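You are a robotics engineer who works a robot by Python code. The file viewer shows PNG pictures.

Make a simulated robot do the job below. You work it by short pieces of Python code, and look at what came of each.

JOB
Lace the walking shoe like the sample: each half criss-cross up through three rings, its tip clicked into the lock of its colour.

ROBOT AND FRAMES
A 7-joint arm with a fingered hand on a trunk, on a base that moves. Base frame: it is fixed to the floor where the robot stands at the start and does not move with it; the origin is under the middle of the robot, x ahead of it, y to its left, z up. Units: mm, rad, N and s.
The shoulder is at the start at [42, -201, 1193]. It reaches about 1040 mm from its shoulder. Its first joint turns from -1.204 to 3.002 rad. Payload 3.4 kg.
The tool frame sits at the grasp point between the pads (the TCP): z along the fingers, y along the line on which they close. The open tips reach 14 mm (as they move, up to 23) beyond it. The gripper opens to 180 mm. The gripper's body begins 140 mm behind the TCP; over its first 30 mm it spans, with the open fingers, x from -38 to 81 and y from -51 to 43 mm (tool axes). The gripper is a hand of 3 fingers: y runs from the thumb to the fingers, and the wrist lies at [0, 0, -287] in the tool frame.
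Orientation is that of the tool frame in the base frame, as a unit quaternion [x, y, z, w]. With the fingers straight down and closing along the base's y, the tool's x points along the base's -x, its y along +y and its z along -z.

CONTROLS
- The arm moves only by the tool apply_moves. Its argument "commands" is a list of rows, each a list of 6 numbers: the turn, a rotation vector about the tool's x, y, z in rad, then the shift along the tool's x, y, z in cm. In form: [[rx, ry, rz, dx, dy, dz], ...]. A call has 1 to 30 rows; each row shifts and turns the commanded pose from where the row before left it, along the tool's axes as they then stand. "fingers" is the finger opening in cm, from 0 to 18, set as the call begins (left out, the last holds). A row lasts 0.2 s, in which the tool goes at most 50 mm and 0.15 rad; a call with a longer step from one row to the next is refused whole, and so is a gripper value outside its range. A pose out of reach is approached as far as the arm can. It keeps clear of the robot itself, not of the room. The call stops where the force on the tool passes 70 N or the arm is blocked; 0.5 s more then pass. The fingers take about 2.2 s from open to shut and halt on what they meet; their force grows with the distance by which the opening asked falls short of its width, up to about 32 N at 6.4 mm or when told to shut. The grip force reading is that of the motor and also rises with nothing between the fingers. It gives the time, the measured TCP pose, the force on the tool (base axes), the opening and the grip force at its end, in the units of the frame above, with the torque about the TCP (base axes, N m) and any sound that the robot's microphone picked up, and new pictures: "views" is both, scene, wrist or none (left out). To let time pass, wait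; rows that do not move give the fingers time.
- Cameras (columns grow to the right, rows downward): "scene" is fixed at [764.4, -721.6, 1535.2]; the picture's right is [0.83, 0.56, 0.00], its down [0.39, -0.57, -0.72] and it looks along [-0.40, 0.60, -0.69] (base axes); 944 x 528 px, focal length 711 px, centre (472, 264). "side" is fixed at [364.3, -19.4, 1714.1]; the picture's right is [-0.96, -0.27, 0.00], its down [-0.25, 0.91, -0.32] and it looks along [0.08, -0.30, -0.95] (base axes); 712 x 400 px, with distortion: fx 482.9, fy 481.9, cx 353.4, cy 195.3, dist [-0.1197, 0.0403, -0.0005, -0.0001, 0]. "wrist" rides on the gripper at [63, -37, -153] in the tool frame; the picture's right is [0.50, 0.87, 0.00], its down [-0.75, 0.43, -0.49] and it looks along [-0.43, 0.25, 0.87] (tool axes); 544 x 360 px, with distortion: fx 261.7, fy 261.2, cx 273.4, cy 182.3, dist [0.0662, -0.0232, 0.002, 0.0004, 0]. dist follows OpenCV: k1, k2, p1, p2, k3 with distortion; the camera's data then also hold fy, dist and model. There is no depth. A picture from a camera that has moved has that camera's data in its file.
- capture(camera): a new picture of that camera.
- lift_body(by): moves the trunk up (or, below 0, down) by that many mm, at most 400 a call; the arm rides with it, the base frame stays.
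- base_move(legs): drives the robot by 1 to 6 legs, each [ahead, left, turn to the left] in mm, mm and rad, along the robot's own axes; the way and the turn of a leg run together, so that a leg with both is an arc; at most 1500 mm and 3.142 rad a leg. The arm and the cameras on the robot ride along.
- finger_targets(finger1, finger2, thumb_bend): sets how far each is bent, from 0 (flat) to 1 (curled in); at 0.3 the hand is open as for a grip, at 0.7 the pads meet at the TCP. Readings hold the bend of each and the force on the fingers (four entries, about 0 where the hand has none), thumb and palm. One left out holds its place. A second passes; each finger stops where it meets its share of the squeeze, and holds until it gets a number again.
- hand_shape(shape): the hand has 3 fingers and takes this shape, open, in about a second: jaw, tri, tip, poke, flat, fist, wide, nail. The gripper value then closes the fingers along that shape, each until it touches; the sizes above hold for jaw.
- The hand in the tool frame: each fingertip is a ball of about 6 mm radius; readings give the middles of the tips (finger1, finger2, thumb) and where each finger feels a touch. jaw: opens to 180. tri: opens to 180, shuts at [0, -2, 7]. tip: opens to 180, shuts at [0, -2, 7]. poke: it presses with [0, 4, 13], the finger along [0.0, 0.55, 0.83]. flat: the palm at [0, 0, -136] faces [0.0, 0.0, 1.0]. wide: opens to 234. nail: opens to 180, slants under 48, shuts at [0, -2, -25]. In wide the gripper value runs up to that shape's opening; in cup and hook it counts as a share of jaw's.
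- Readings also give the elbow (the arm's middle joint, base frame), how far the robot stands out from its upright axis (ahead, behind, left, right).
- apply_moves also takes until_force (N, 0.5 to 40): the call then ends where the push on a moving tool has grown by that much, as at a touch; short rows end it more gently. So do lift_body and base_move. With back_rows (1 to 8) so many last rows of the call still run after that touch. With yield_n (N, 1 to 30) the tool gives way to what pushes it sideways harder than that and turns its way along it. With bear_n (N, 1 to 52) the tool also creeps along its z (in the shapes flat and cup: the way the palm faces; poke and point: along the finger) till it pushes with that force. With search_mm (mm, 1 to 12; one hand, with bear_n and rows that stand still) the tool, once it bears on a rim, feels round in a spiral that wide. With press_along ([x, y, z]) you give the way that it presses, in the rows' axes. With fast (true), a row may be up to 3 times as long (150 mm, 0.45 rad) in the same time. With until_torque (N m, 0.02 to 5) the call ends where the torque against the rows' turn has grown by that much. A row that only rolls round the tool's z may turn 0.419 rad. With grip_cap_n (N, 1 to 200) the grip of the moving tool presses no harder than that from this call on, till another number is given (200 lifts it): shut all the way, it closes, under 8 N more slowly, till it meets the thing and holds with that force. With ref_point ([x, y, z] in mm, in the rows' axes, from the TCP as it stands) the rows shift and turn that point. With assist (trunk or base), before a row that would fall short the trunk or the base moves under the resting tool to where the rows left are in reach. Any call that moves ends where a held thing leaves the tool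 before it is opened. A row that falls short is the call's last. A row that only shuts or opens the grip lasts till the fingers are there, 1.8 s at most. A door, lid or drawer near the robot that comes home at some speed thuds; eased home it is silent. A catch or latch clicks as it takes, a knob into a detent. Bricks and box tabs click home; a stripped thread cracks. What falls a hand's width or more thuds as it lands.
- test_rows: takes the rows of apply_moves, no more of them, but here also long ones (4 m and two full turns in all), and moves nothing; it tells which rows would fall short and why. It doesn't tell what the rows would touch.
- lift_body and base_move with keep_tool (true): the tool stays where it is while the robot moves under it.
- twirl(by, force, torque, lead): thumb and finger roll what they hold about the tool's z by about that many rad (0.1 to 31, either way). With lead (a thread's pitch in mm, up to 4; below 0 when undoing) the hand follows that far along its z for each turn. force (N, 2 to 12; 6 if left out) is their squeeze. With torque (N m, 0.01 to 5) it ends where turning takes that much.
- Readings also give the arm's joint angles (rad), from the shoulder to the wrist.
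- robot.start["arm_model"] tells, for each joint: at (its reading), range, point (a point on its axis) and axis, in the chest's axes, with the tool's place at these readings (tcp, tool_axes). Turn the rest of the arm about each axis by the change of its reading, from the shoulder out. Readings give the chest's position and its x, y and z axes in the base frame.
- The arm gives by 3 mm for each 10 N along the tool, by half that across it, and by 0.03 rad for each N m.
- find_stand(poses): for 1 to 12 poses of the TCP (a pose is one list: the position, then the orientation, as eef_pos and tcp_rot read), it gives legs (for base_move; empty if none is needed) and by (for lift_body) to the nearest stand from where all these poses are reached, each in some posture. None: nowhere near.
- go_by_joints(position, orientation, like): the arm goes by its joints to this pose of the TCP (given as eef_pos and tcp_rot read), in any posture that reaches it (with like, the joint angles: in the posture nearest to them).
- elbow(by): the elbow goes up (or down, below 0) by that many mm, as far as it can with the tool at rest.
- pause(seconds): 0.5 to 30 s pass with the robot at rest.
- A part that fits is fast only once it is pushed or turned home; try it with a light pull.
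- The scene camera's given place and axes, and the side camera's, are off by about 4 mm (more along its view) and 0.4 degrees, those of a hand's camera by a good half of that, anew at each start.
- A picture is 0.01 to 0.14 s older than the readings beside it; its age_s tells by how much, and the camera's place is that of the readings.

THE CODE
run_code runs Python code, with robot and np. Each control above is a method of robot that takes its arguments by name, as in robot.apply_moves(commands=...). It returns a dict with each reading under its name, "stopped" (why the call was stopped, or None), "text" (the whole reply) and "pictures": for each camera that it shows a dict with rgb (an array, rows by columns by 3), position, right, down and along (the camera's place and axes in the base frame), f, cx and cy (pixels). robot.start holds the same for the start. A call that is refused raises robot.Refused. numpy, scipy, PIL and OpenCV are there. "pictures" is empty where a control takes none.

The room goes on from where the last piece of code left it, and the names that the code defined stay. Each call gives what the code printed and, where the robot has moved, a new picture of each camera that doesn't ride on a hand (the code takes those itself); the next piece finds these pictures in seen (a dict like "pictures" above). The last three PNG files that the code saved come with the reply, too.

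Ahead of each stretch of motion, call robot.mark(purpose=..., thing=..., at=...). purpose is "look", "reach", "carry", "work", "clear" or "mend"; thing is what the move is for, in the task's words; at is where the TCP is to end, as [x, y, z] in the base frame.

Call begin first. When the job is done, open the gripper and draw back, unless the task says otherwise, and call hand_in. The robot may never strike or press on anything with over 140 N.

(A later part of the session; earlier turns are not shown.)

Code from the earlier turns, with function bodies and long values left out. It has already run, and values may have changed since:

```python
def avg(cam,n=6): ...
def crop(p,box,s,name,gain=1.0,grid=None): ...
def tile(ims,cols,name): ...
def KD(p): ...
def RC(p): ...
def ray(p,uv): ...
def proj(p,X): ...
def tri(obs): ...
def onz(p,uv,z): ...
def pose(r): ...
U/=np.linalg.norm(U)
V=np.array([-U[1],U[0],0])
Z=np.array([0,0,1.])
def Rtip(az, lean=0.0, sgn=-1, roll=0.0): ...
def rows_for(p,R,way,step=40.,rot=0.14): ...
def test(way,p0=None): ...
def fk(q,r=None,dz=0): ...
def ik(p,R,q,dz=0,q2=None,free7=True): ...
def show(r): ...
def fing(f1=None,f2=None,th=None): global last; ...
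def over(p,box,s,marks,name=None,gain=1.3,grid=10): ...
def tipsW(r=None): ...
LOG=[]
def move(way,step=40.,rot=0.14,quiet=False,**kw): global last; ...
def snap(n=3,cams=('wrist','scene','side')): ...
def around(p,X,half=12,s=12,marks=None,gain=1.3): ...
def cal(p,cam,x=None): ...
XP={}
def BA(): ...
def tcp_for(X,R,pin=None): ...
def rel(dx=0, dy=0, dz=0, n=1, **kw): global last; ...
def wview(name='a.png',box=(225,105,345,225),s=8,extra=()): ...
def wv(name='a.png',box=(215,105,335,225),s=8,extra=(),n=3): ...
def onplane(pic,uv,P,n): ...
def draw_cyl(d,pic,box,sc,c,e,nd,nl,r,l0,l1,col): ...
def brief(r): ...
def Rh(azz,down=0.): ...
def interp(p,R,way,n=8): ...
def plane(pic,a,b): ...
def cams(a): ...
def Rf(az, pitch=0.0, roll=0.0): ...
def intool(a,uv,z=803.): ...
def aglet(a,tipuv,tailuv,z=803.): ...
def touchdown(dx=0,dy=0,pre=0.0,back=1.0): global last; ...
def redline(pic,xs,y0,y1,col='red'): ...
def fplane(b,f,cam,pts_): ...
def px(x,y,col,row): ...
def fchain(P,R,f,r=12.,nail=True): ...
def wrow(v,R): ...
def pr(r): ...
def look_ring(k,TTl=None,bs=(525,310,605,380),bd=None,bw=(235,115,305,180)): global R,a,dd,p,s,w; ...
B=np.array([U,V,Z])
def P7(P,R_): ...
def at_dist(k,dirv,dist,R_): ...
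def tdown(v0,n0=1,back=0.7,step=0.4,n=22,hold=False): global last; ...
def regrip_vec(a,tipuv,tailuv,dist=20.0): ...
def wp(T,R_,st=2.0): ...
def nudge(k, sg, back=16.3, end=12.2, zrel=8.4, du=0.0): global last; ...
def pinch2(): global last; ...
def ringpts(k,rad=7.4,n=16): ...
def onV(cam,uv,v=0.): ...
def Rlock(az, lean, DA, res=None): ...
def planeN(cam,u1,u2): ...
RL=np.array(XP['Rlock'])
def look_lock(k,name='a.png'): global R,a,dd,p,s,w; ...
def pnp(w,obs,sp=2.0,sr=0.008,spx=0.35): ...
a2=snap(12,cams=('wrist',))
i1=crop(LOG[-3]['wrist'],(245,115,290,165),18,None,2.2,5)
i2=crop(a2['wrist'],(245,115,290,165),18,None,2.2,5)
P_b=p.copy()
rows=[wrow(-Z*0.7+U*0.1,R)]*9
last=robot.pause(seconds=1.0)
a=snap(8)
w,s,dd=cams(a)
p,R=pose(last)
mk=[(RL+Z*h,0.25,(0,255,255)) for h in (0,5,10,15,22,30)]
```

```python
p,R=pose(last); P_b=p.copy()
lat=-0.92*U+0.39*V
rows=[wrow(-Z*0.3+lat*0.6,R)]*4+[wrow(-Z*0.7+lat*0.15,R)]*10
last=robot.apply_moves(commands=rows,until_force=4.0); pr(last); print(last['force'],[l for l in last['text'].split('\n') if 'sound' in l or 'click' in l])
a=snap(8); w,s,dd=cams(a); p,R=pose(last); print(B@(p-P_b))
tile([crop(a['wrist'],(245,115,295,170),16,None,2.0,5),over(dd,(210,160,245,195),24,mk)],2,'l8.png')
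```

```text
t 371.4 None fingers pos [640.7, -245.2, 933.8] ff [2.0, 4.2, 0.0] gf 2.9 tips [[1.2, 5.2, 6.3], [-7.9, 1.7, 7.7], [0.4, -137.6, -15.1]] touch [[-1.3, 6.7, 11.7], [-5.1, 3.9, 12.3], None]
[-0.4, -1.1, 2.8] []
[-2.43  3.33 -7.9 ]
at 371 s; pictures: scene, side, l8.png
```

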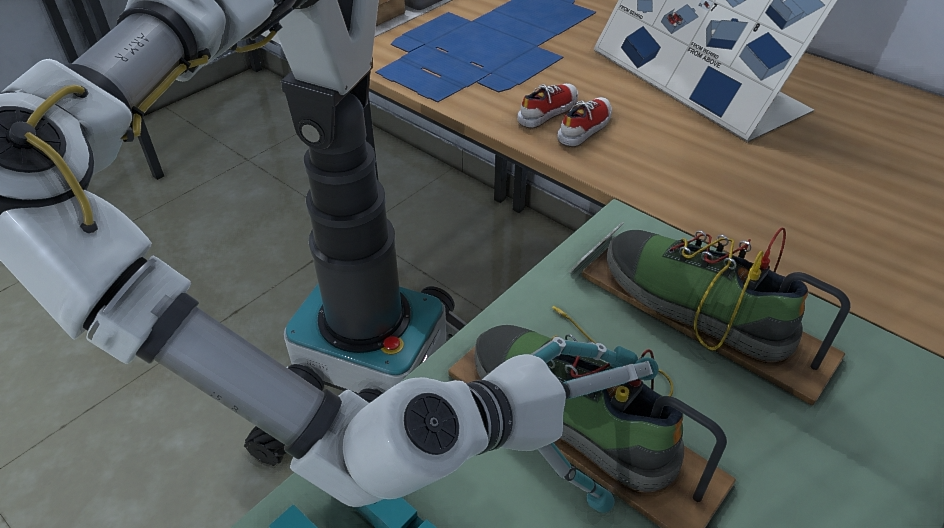

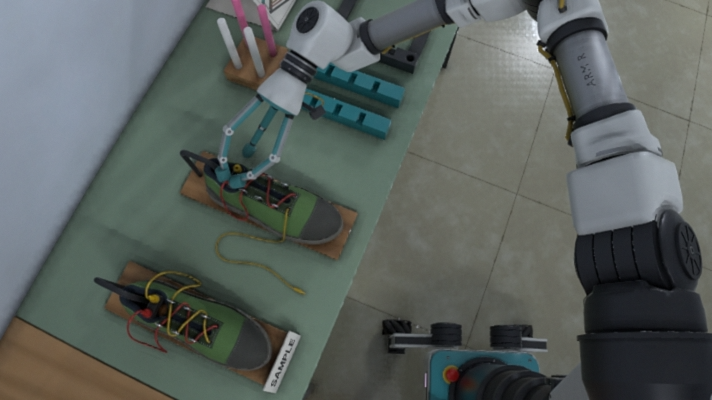

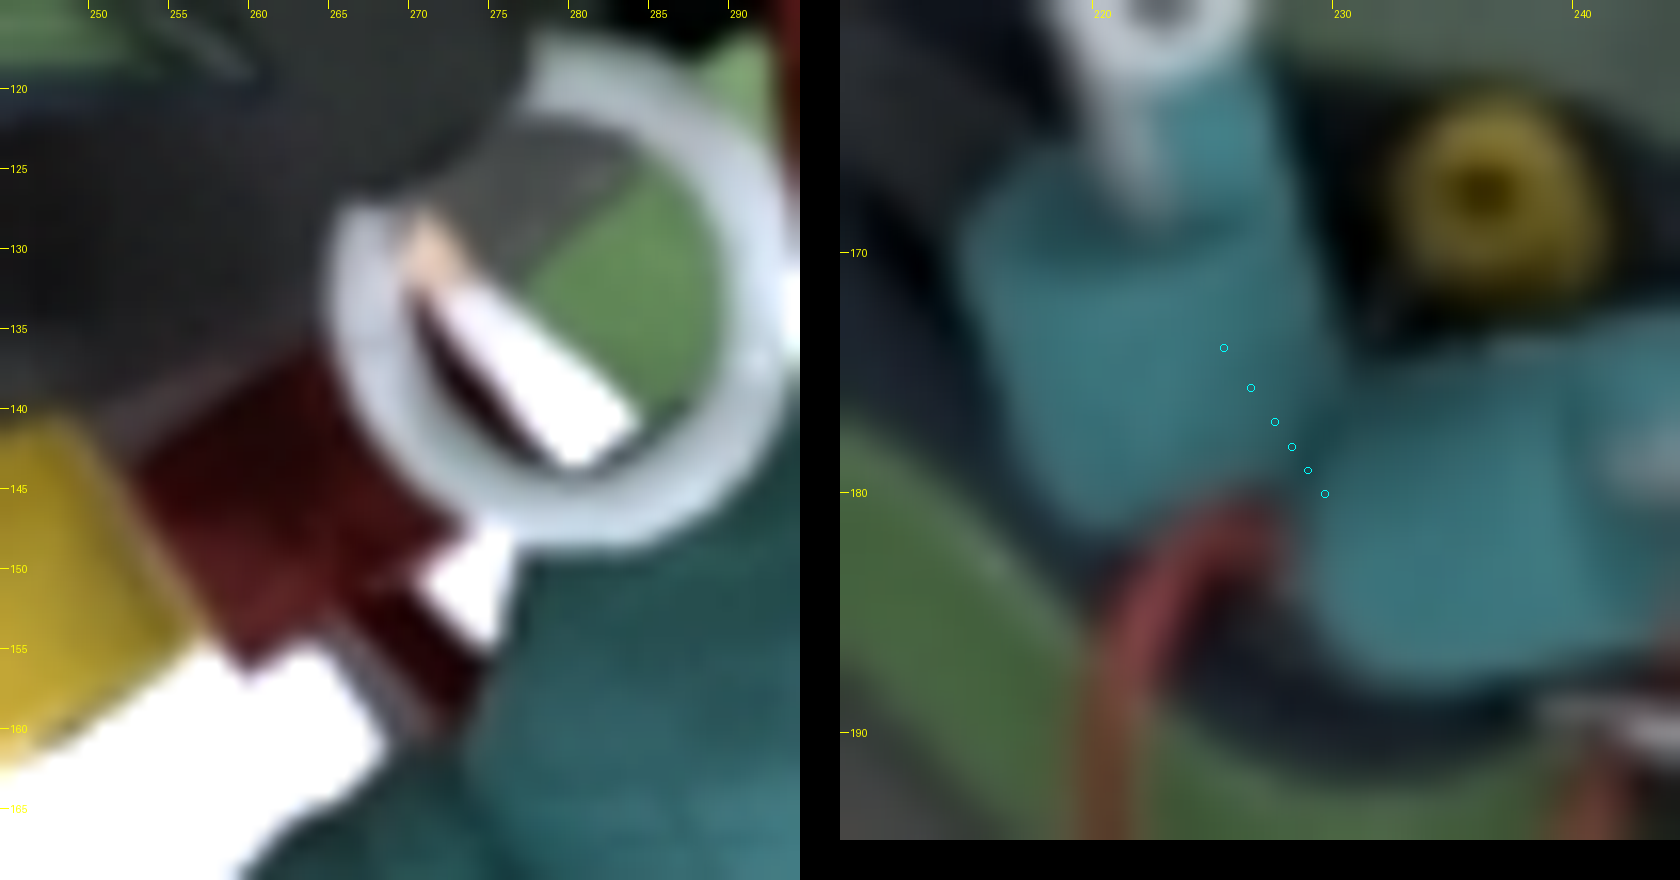

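```python
ims=[]
for o in (LOG[-2],LOG[-1]):
    s_=cal(o['scene'],'scene'); ims.append(over(s_,(610,335,675,395),13,mk))
a3=snap(12,cams=('wrist',))
ims.append(crop(a3['wrist'],(250,135,315,195),13,None,2.5,5)); ims.append(crop(LOG[-3]['wrist'],(250,135,315,195),13,None,2.5,5))
tile(ims,2,'l9.png'); print(last['text'])
```

```text
clock: 371.4
eef_pos: [640.7, -245.2, 933.8]
tcp_rot: [-0.028, 0.838, 0.504, 0.206]
force: [-0.4, -1.1, 2.8]
ft_torque: [0.04, -0.01, -0.06]
grip_width: 129.0
gripper_force: 2.9
shape: fingers
bend: [0.71, 0.69, 0.0]
finger forces: [2.0, 4.2, 0.0, 0.0, 0.0, 0.0]
fingertips: [[1.2, 5.2, 6.3], [-7.9, 1.7, 7.7], [0.4, -137.6, -15.1]]
touch: [[-1.3, 6.7, 11.7], [-5.1, 3.9, 12.3], -]
joint angles: [-0.881, 1.674, 0.321, 1.587, 0.045, 0.824, 0.667]
elbow: [221.2, -546.1, 1210.2]
joints allow a turn about the tool's z of: [3.142, -3.665]
trunk travel left (down, up): [-309.0, 233.0]
robot x, y, heading: [-1.7, 2.4, 0.218]
stands out: [597.0, 291.0, 270.0, 671.0]
chest position: [21.8, -3.6, 1205.1]
chest axes: [[0.9736, 0.2188, -0.0647], [-0.2188, 0.9757, 0.0063], [0.0645, 0.008, 0.9979]]
at 371 s; pictures: l9.png
```

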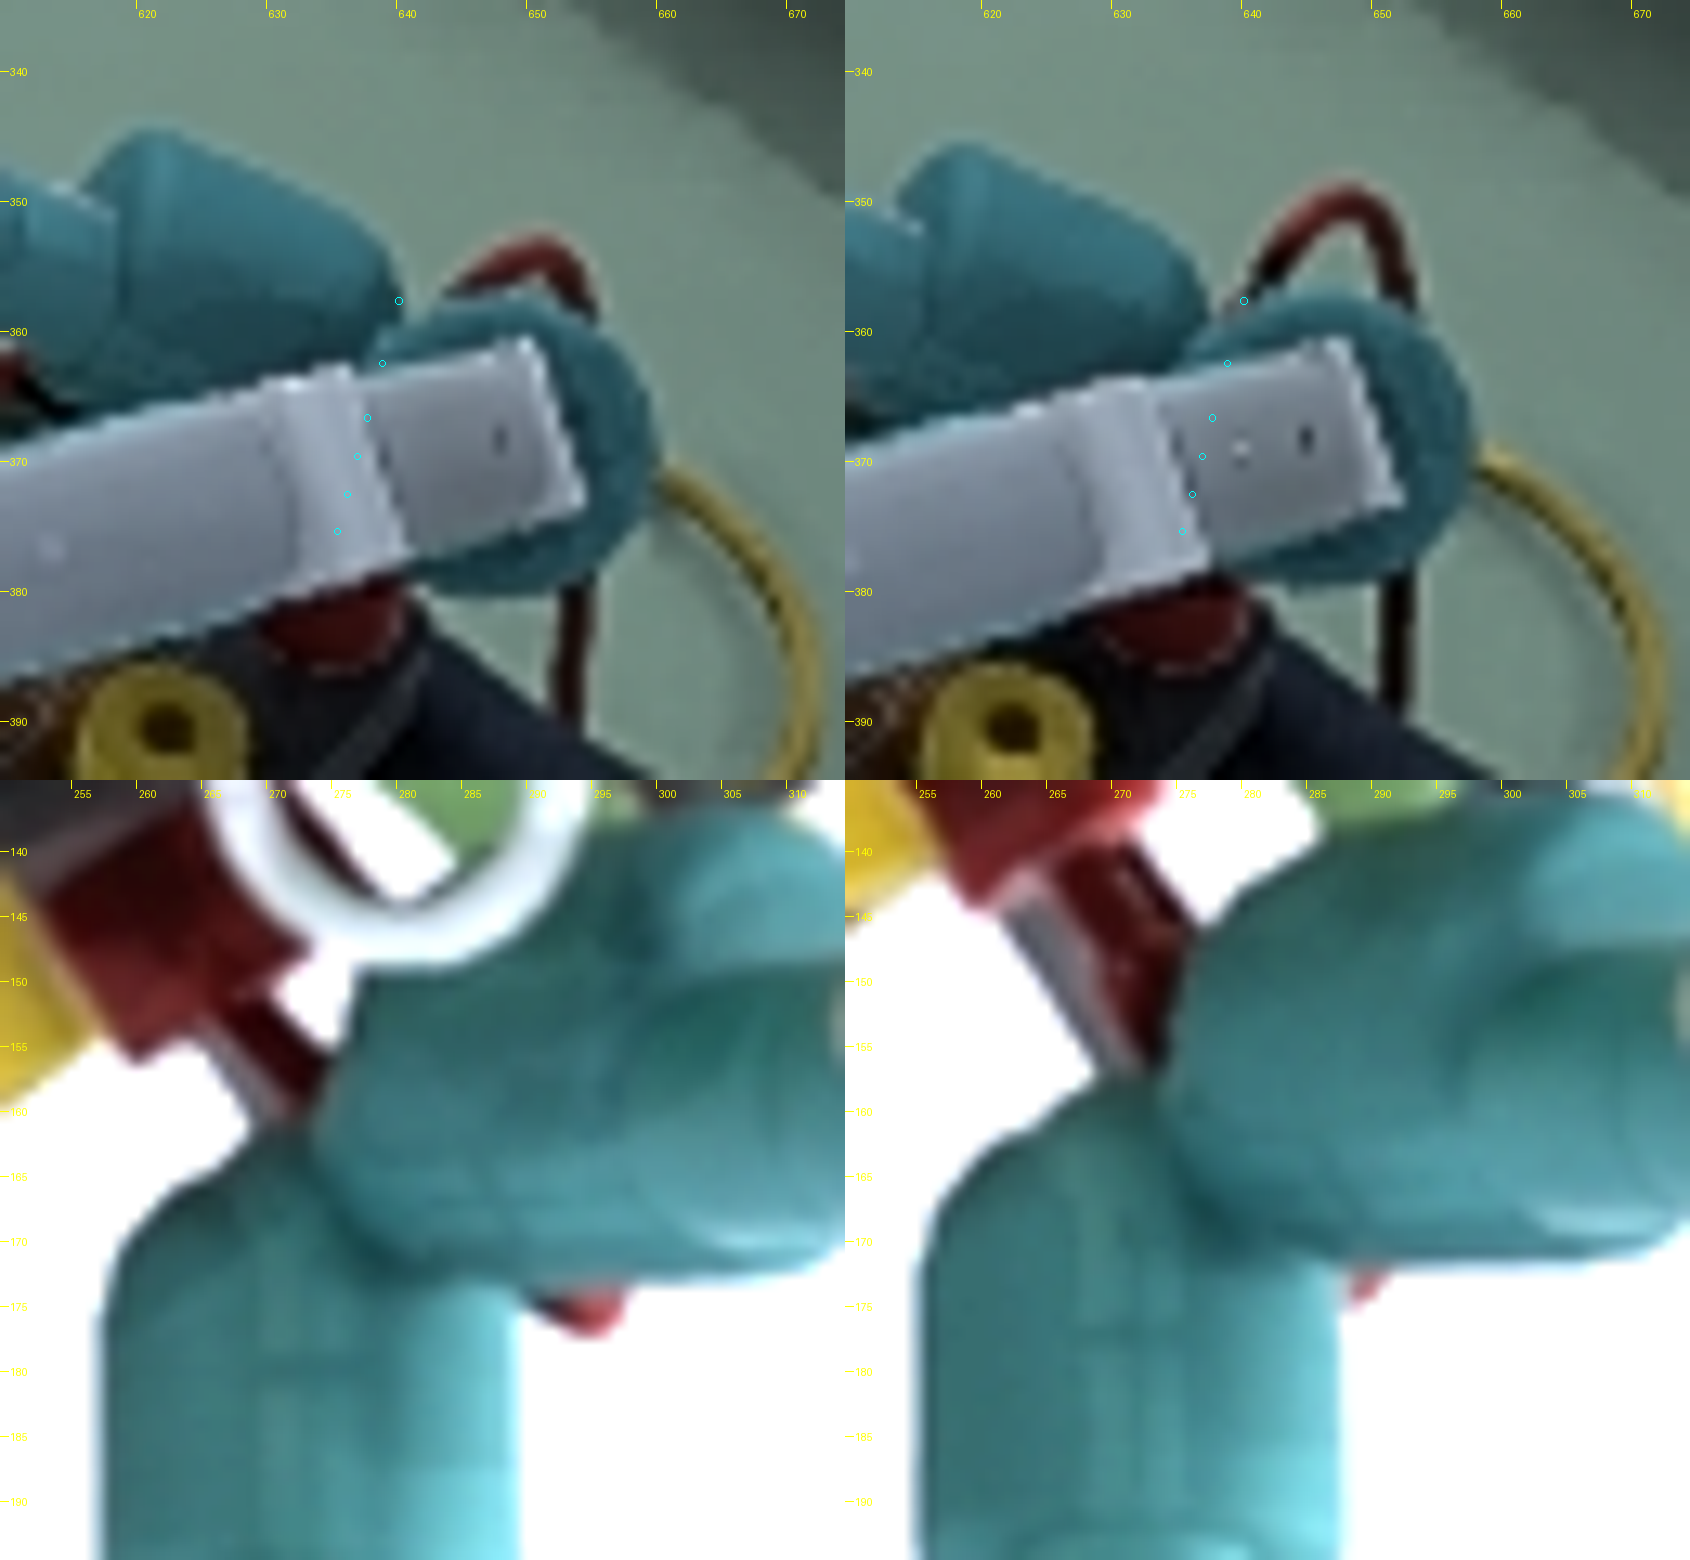

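```python
for i,o in enumerate(LOG):
    r=o['r']
    if r.get('bend') and min(r['bend'][:2])>=0.705: print(i,r['clock'],r['shape'],r['bend'],r['finger forces'][:3],r['fingertips'][:2],r.get('touch'))
ims=[crop(LOG[i]['wrist'],(235,115,335,195),5,None,1.3) for i in (30,31,39,40)]
for i in (30,31,39,40):
    o=LOG[i]
    if 'scene' in o:
        s_=cal(o['scene'],'scene'); p_,R_=pose(o['r']); u=proj(s_,p_+R_@np.array([0,4,5])).astype(int); ims.append(crop(o['scene'],(u[0]-50,u[1]-45,u[0]+50,u[1]+35),5,None,1.3))
tile(ims,4,'m1.png'); robot.capture(camera='wrist');
```

```text
16 34.4 fingers [0.71, 0.71, 0.14] [0.1, 0.1, 0.0] [[4.3, -1.3, 4.1], [-3.5, -0.8, 4.3]] None
22 47.7 fingers [0.71, 0.71, 0.14] [0.1, 0.0, 0.1] [[4.5, 1.1, 4.3], [-5.4, 0.5, 5.0]] None
23 49.9 fingers [0.71, 0.71, 0.14] [0.1, 0.0, 0.0] [[3.8, 1.5, 4.5], [-4.0, 1.3, 4.7]] None
24 52.7 fingers [0.71, 0.71, 0.14] [0.0, 0.0, 0.1] [[3.8, 1.5, 4.5], [-4.0, 1.3, 4.7]] None
25 57.2 fingers [0.71, 0.71, 0.14] [0.0, 0.0, 0.0] [[3.8, 1.5, 4.5], [-4.0, 1.3, 4.7]] None
26 64.7 fingers [0.71, 0.71, 0.14] [0.0, 0.1, 0.0] [[3.8, 1.5, 4.5], [-4.0, 1.3, 4.7]] None
30 76.6 fingers [0.71, 0.71, 0.14] [13.1, 13.3, 0.0] [[4.5, -0.2, 4.6], [-4.4, 1.1, 6.3]] [[1.9, 2.4, 11.6], [-2.6, 3.4, 12.0], None]
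31 78.1 fingers [0.71, 0.71, 0.14] [13.3, 14.4, 0.1] [[5.3, -0.2, 5.4], [-4.6, 2.9, 6.6]] [[4.0, 2.2, 12.7], [-3.6, 3.1, 12.2], None]
36 87.6 fingers [0.71, 0.71, 0.14] [0.0, 0.0, 0.0] [[5.6, 0.7, 6.1], [-4.9, 0.6, 4.5]] None
41 96.2 fingers [0.76, 0.73, 0.14] [0.0, 0.0, 0.0] [[-10.6, -4.7, -1.5], [7.4, 7.3, 2.3]] None
47 108.2 nail [0.71, 0.71, 0.48] [0.0, 0.0, 0.1] [[13.6, 8.2, -25.6], [-13.4, 8.1, -25.5]] None
48 109.9 nail [0.72, 0.72, 0.48] [0.1, 0.1, 0.0] [[9.6, 5.2, -25.4], [-10.9, 5.5, -24.9]] None
49 114.0 fingers [0.72, 0.72, 0.48] [0.0, 0.0, 0.0] [[12.2, 7.6, -24.2], [-11.9, 6.5, -24.5]] None
50 118.8 fingers [0.72, 0.72, 0.27] [0.0, 0.1, 0.0] [[12.2, 7.6, -24.2], [-11.9, 6.5, -24.5]] None
51 118.8 fingers [0.72, 0.72, 0.27] [0.0, 0.1, 0.0] [[12.2, 7.6, -24.2], [-11.9, 6.5, -24.5]] None
52 122.8 fingers [0.72, 0.72, 0.02] [0.0, 0.0, 0.0] [[12.2, 7.6, -24.2], [-11.9, 6.5, -24.5]] None
53 123.7 fingers [0.76, 0.75, 0.02] [0.0, 0.0, 0.0] [[5.6, 1.4, -30.2], [-5.4, 1.1, -30.0]] None
54 123.7 fingers [0.76, 0.75, 0.02] [0.0, 0.0, 0.0] [[5.6, 1.4, -30.2], [-5.4, 1.1, -30.0]] None
55 126.8 fingers [0.75, 0.75, 0.15] [0.0, 0.1, 0.1] [[4.8, 1.5, -27.1], [-4.9, -0.3, -26.9]] None
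56 131.8 fingers [0.72, 0.72, 0.48] [0.1, 0.1, 0.0] [[11.1, 7.4, -25.0], [-12.2, 7.5, -25.3]] None
57 135.7 fingers [0.72, 0.72, 0.48] [0.1, 0.1, 0.1] [[11.1, 7.4, -25.0], [-12.2, 7.5, -25.3]] None
58 140.0 fingers [0.72, 0.72, 0.03] [0.1, 0.0, 0.0] [[11.1, 7.4, -25.0], [-12.2, 7.5, -25.3]] None
59 143.6 fingers [0.72, 0.72, 0.03] [0.1, 0.0, 0.0] [[11.1, 7.4, -25.0], [-12.2, 7.5, -25.3]] None
60 150.5 fingers [0.76, 0.79, 0.31] [0.1, 0.1, 0.0] [[-0.1, 1.7, -27.3], [0.6, -7.5, -31.4]] None
61 153.8 fingers [0.71, 0.75, 0.17] [0.0, 0.0, 0.0] [[5.2, 4.2, 2.2], [4.6, -3.8, -8.9]] None
74 183.8 fingers [0.71, 0.71, 0.17] [0.0, 0.0, 0.0] [[3.2, 0.5, 3.9], [-5.2, -0.4, 6.3]] None
75 187.3 fingers [0.72, 0.71, 0.17] [0.0, 0.0, 0.1] [[2.9, -0.1, 4.5], [-4.0, 0.3, 5.3]] None
90 234.0 fingers [0.71, 0.71, 0.17] [0.1, 0.1, 0.0] [[4.7, 1.3, 5.5], [-4.9, 0.5, 4.9]] None
93 239.2 fingers [0.71, 0.71, 0.17] [4.1, 4.0, 0.0] [[4.7, 3.0, 5.7], [-5.1, 1.2, 5.8]] [[1.1, 3.6, 12.0], [-1.9, 2.7, 10.9], None]
94 243.8 fingers [0.71, 0.71, 0.17] [4.2, 4.4, 0.1] [[4.7, 3.0, 5.7], [-5.1, 1.2, 5.8]] [[1.1, 2.8, 10.6], [-1.7, 3.0, 11.3], None]
95 245.8 fingers [0.71, 0.71, 0.17] [4.3, 4.3, 0.1] [[4.7, 3.0, 5.7], [-5.1, 1.2, 5.8]] [[0.8, 2.7, 11.0], [-1.8, 2.4, 11.2], None]
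98 256.6 fingers [0.71, 0.71, 0.17] [0.0, 0.1, 0.1] [[5.1, 0.5, 6.1], [-6.2, 1.4, 6.5]] None
99 257.8 fingers [0.71, 0.71, 0.17] [0.0, 0.0, 0.0] [[5.1, 0.5, 6.1], [-6.2, 1.4, 6.5]] None
116 311.6 fingers [0.71, 0.71, 0.17] [0.0, 0.0, 0.0] [[5.6, 1.0, 5.5], [-4.3, 0.9, 4.5]] None
117 315.7 fingers [0.71, 0.71, 0.17] [0.0, 0.0, 0.1] [[3.2, 1.2, 4.7], [-2.8, 0.1, 5.0]] None
at 371 s; pictures: m1.png
```

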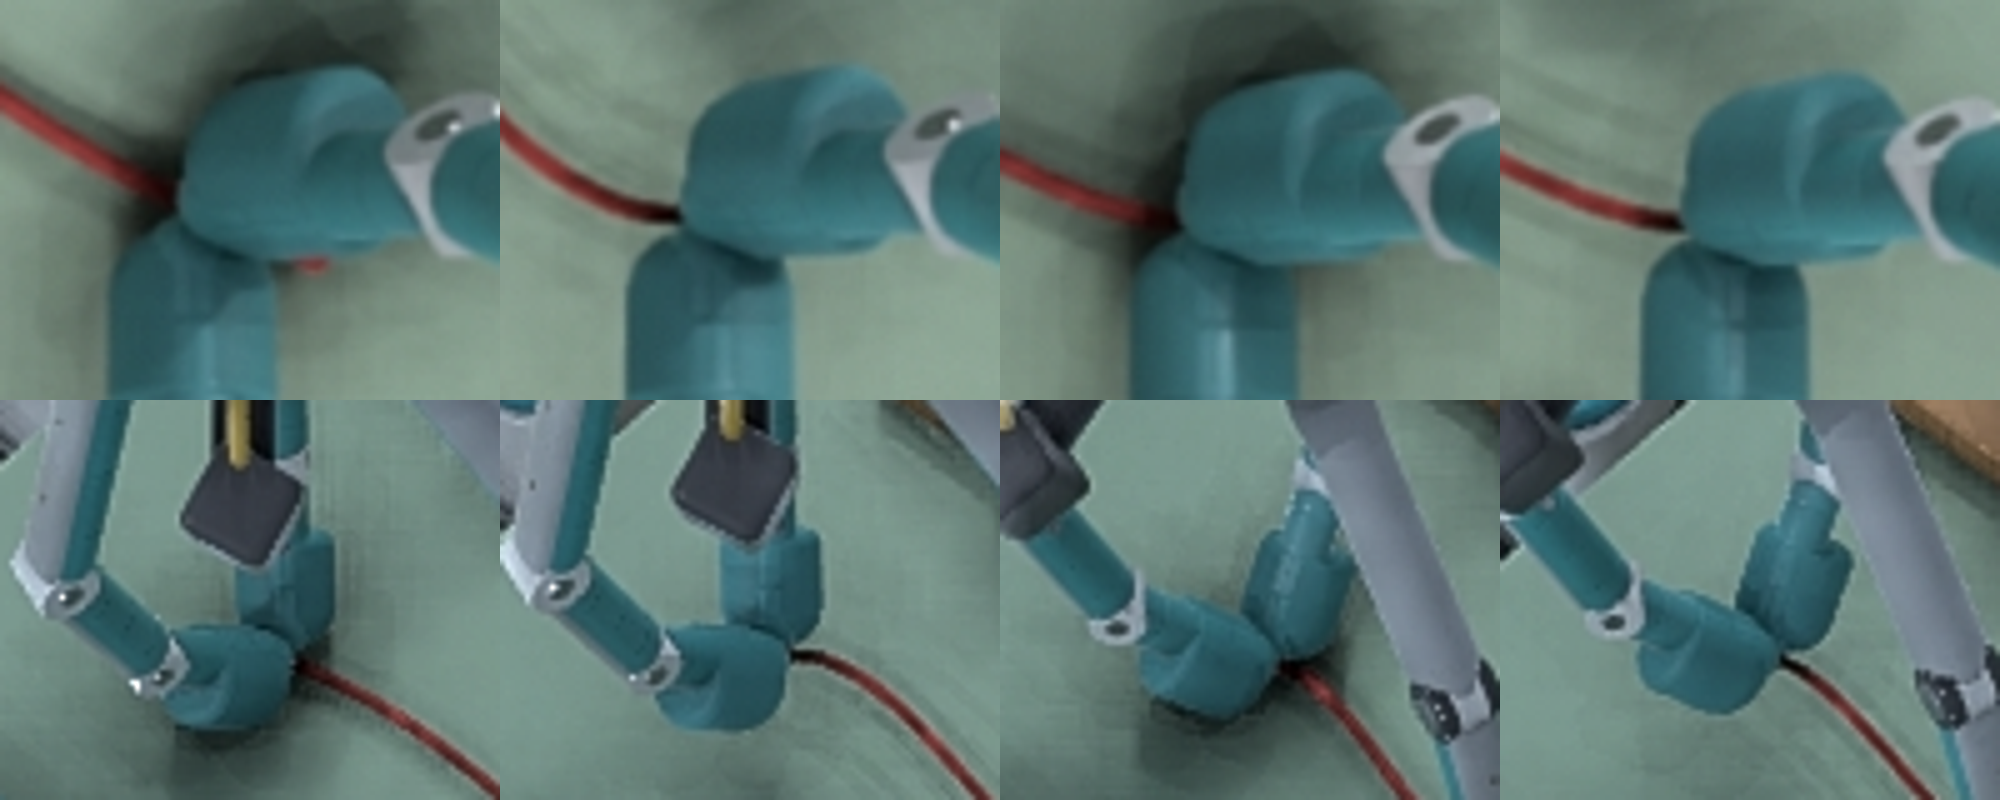

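```python
p,R=pose(last); P_c=p.copy()
robot.mark(purpose='work',thing='set the red tip upright in the red lock and press it home',at=[float(x) for x in p-V*3.5-Z*4])
last=robot.apply_moves(commands=[wrow(-V*0.5+U*0.05,R)]*6,grip_cap_n=11); pr(last); print(last['force'],B@(pose(last)[0]-P_c))
last=robot.finger_targets(finger1=0.75,finger2=0.75); pr(last); print(last['force'],[l for l in last['text'].split('\n') if 'sound' in l or 'click' in l])
a=snap(8); w,s,dd=cams(a); p,R=pose(last); print(B@(p-P_c))
def lockview(name):
    tile([crop(a['wrist'],(245,125,305,185),13,None,2.2,5),over(dd,(208,158,243,193),22,mk),over(s,(610,335,675,395),12,mk)],3,name)
lockview('m2.png')
```

```text
t 372.8 None fingers pos [639.9, -248.8, 933.1] ff [2.1, 3.9, 0.1] gf 3.0 tips [[0.0, 6.5, 4.6], [-8.7, 2.2, 7.8], [0.4, -137.6, -15.1]] touch [[-2.9, 9.2, 12.6], [-6.0, 4.9, 13.5], None]
[0.2, 0.0, 1.5] [-0.35 -3.67 -0.7 ]
t 373.7 None fingers pos [640.1, -248.4, 934.3] ff [6.6, 5.1, 0.0] gf 6.1 tips [[3.8, -1.0, 3.4], [-6.7, 1.6, 7.1], [0.4, -137.6, -15.1]] touch [[1.3, -1.0, 11.4], [-4.1, 6.3, 12.6], None]
[-1.9, 0.3, 3.7] []
[-0.2  -3.25  0.5 ]
at 374 s; pictures: scene, side
```

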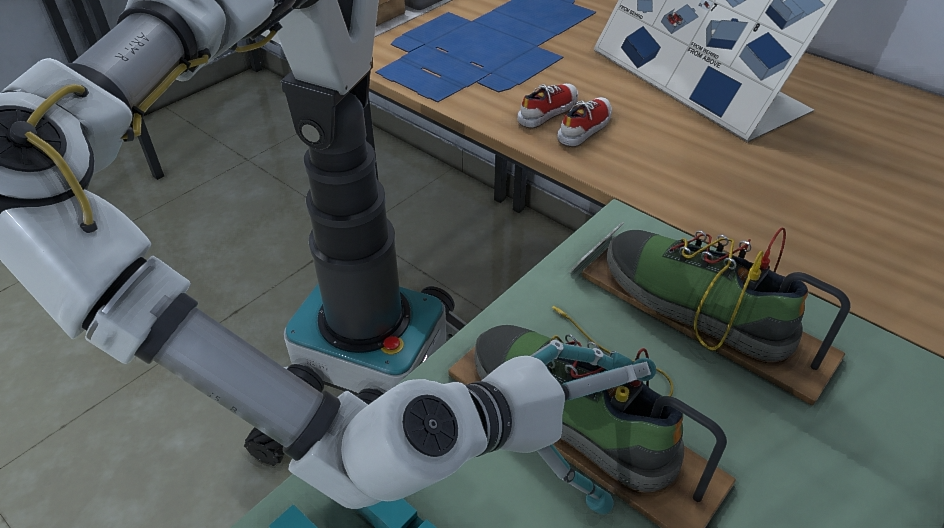

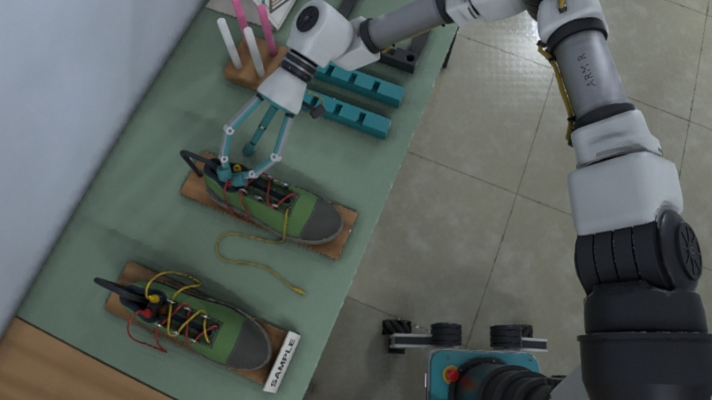

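View /workdir/runs/start0/m2.png

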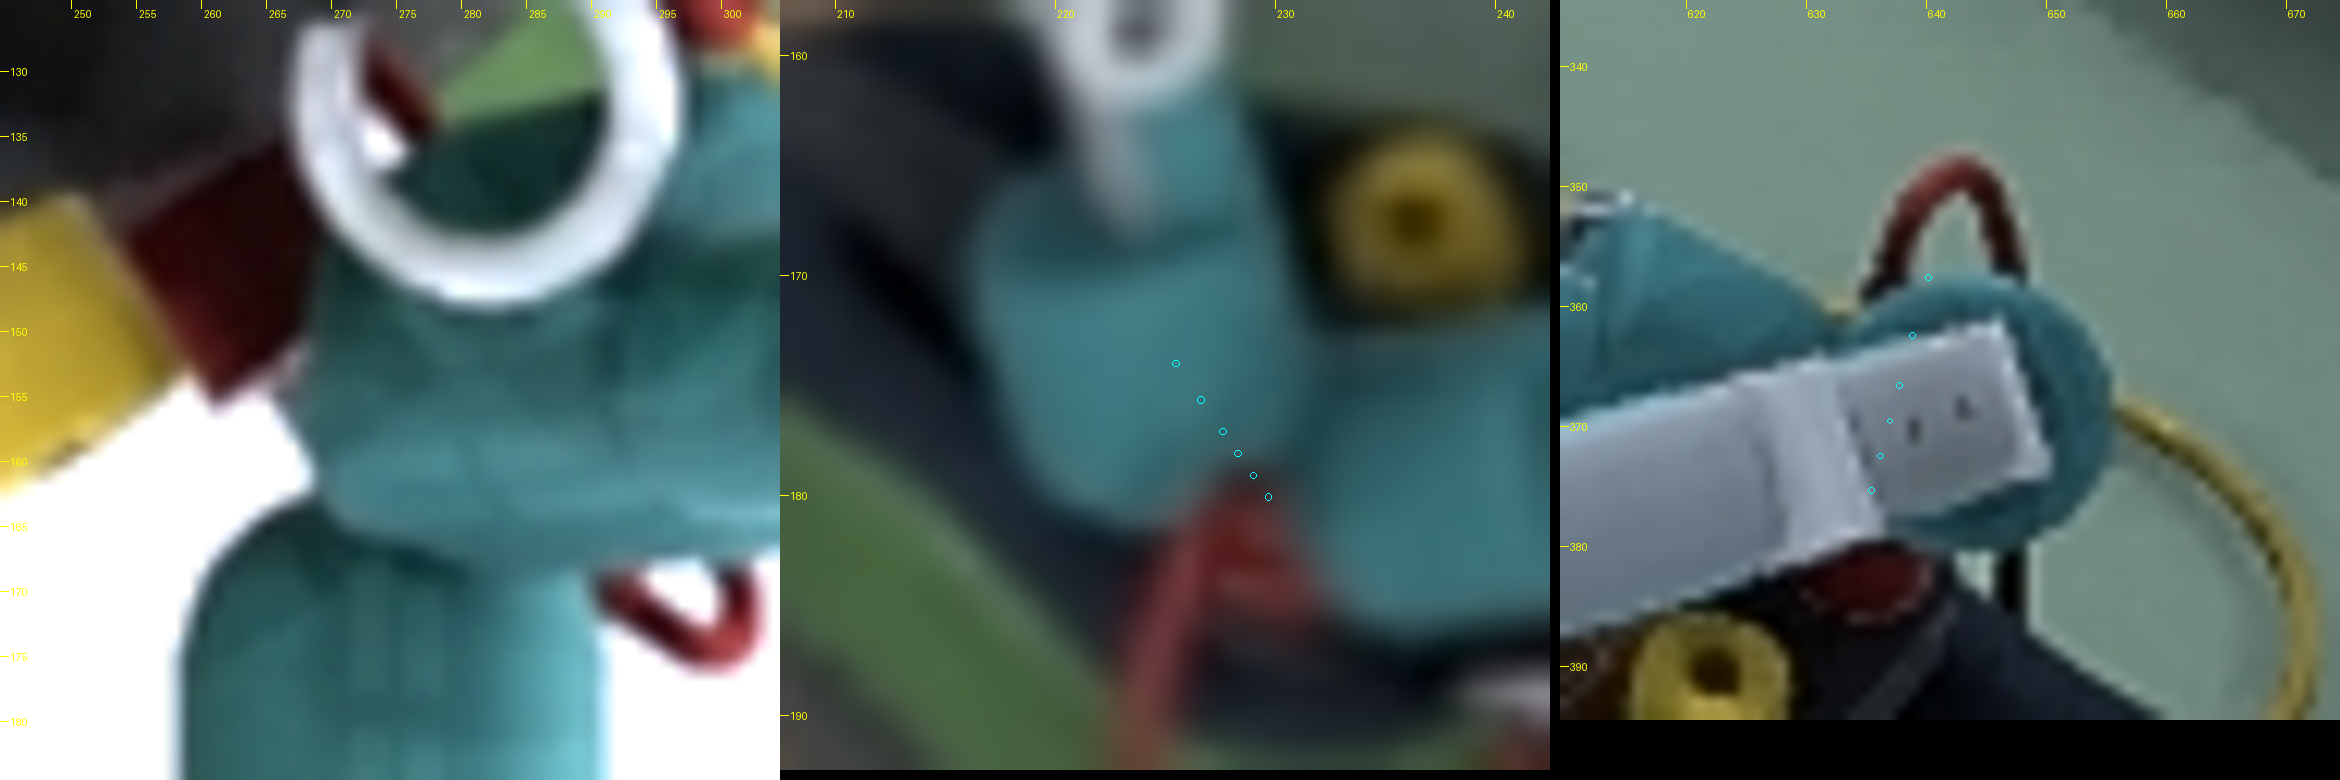

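```python
X,res=tri([(w,(299.8,175.0)),(s,(643,348.7)),(dd,(227.8,180.3))]); print('arc',B@(X-RL),res)
robot.mark(purpose='mend',thing='red tip standing tilted in the red lock',at=[float(x) for x in p+Z*5])
last=robot.finger_targets(finger1=0.700,finger2=0.697); pr(last); print(last['force'])
a=snap(8); w,s,dd=cams(a); p,R=pose(last); print(B@(p-P_c))
def lockview(name):
    tile([crop(a['wrist'],(245,125,315,190),11,None,2.2,5),over(dd,(208,158,243,193),20,mk),over(s,(610,335,675,395),11,mk)],2,name)
lockview('m3.png')
```

```text
arc [-6.48 10.63 27.88] [array([0.2 , 1.85]), array([-3.09,  0.99]), array([-1.53,  0.97])]
t 374.9 None fingers pos [640.2, -247.8, 933.6] ff [0.0, 0.3, 0.1] gf 0.2 tips [[5.5, 0.5, 6.1], [-7.9, 4.5, 7.1], [0.4, -137.6, -15.1]] touch None
[0.1, -0.7, 0.9]
[-0.18 -2.64 -0.2 ]
at 375 s; pictures: scene, side, m3.png
```

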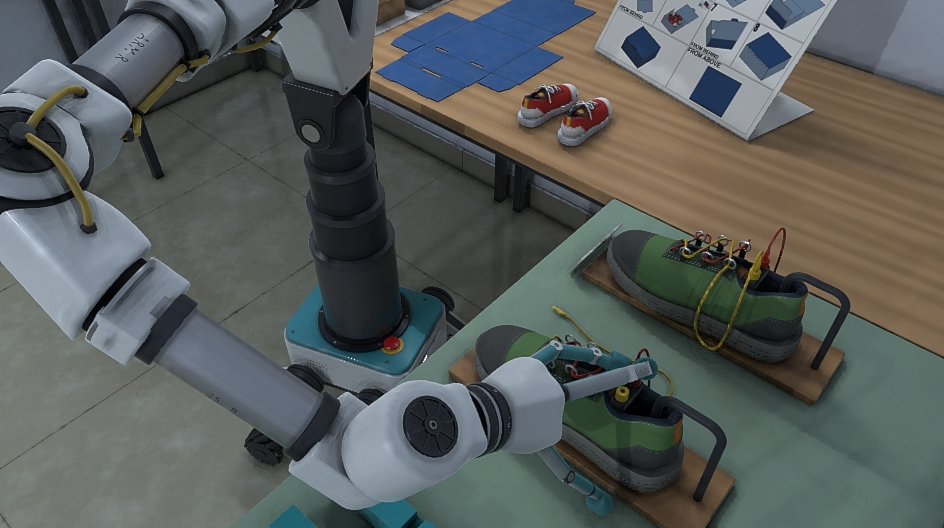

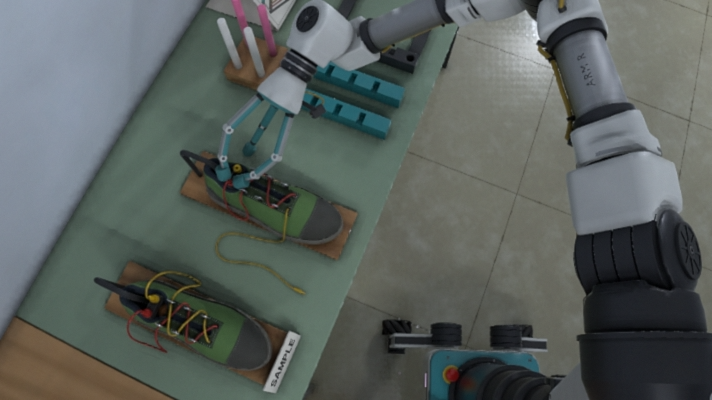

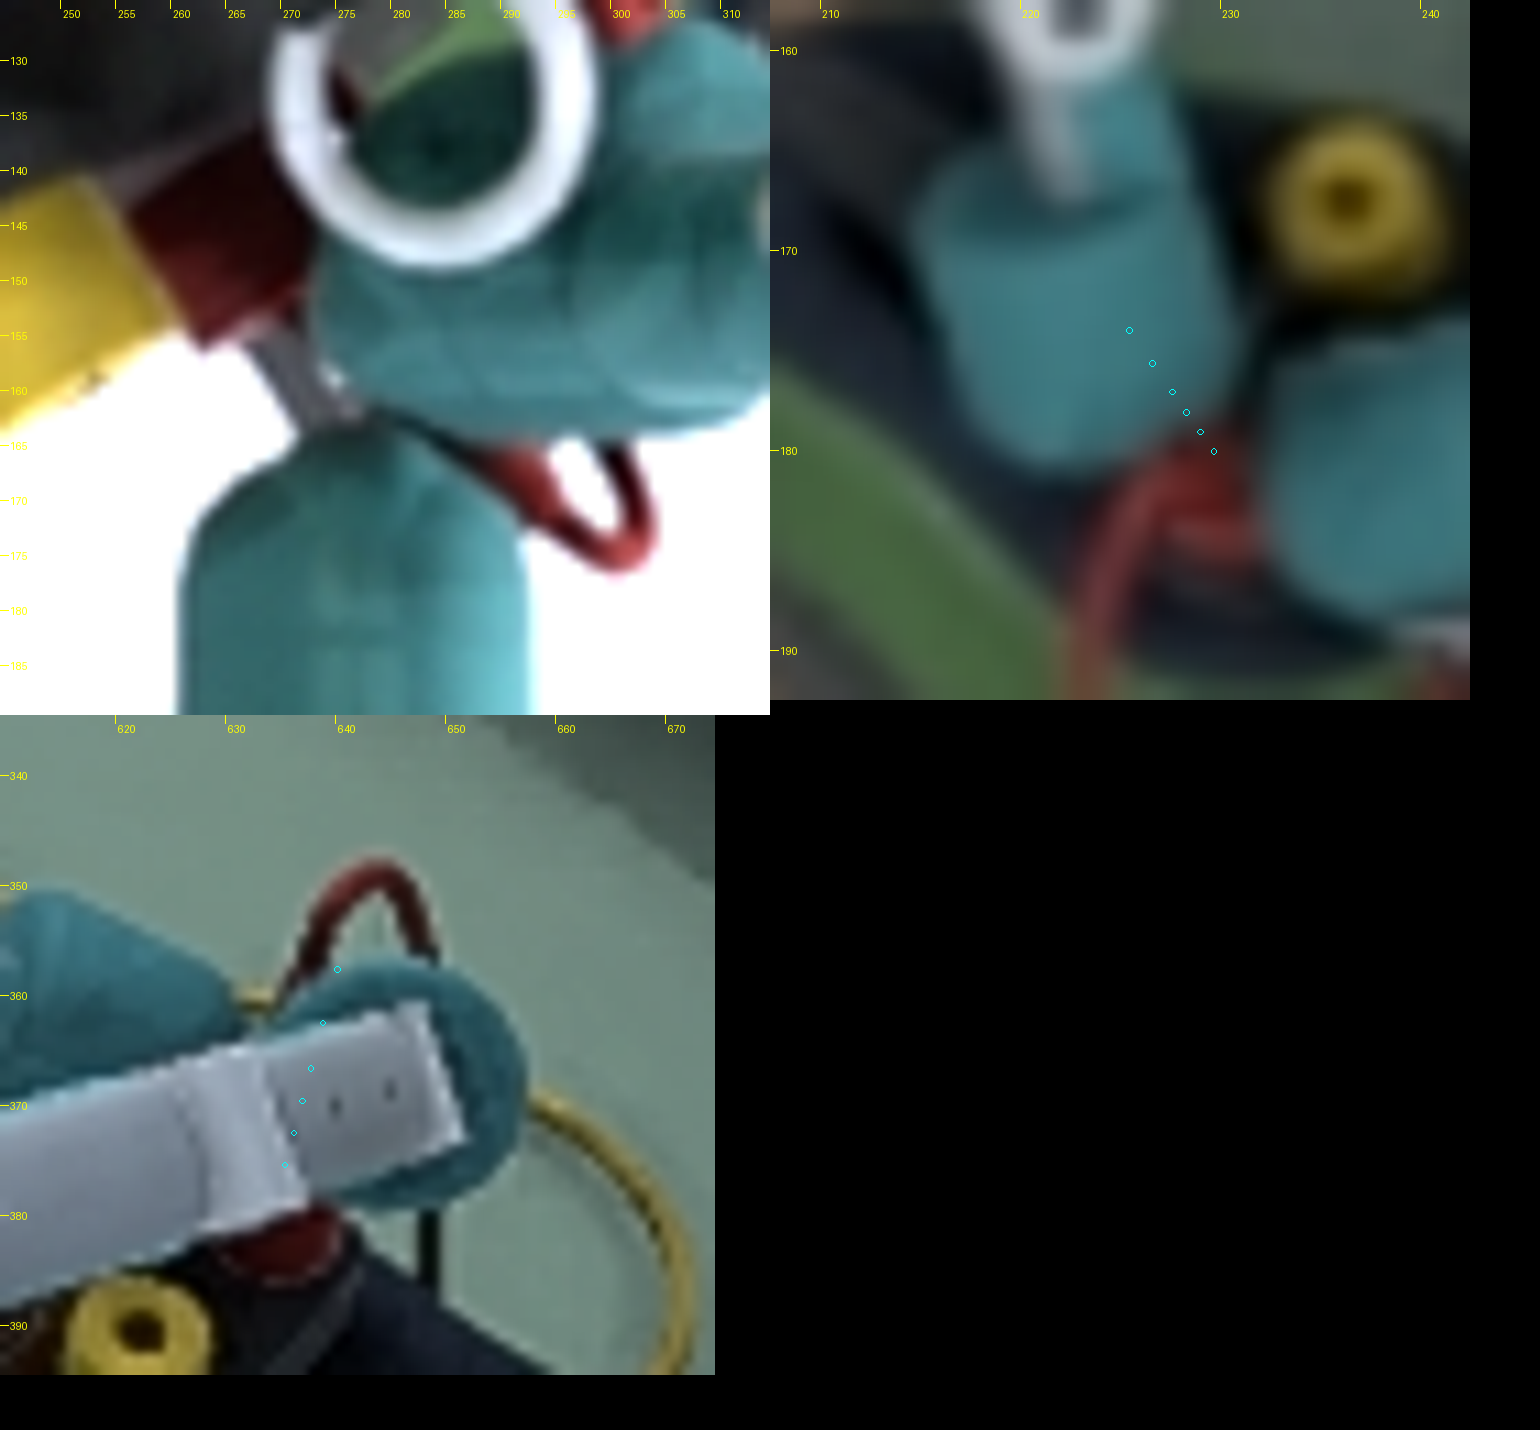

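```python
a=snap(16); w,s,dd=cams(a); p,R=pose(last)
tile([crop(a['wrist'],(255,135,310,185),18,None,2.4,5),crop(a['scene'],(620,342,656,375),27,None,2.2,5),crop(a['side'],(216,168,242,192),37,None,2.2,2),crop(a['wrist'],(215,0,400,150),5.3,None,1.5,10)],2,'m4.png')
print(proj(w,RL),proj(w,XP['Ylock']))
```

```text
[268.05 150.62] [249.38 157.6 ]
at 375 s; pictures: m4.png
```

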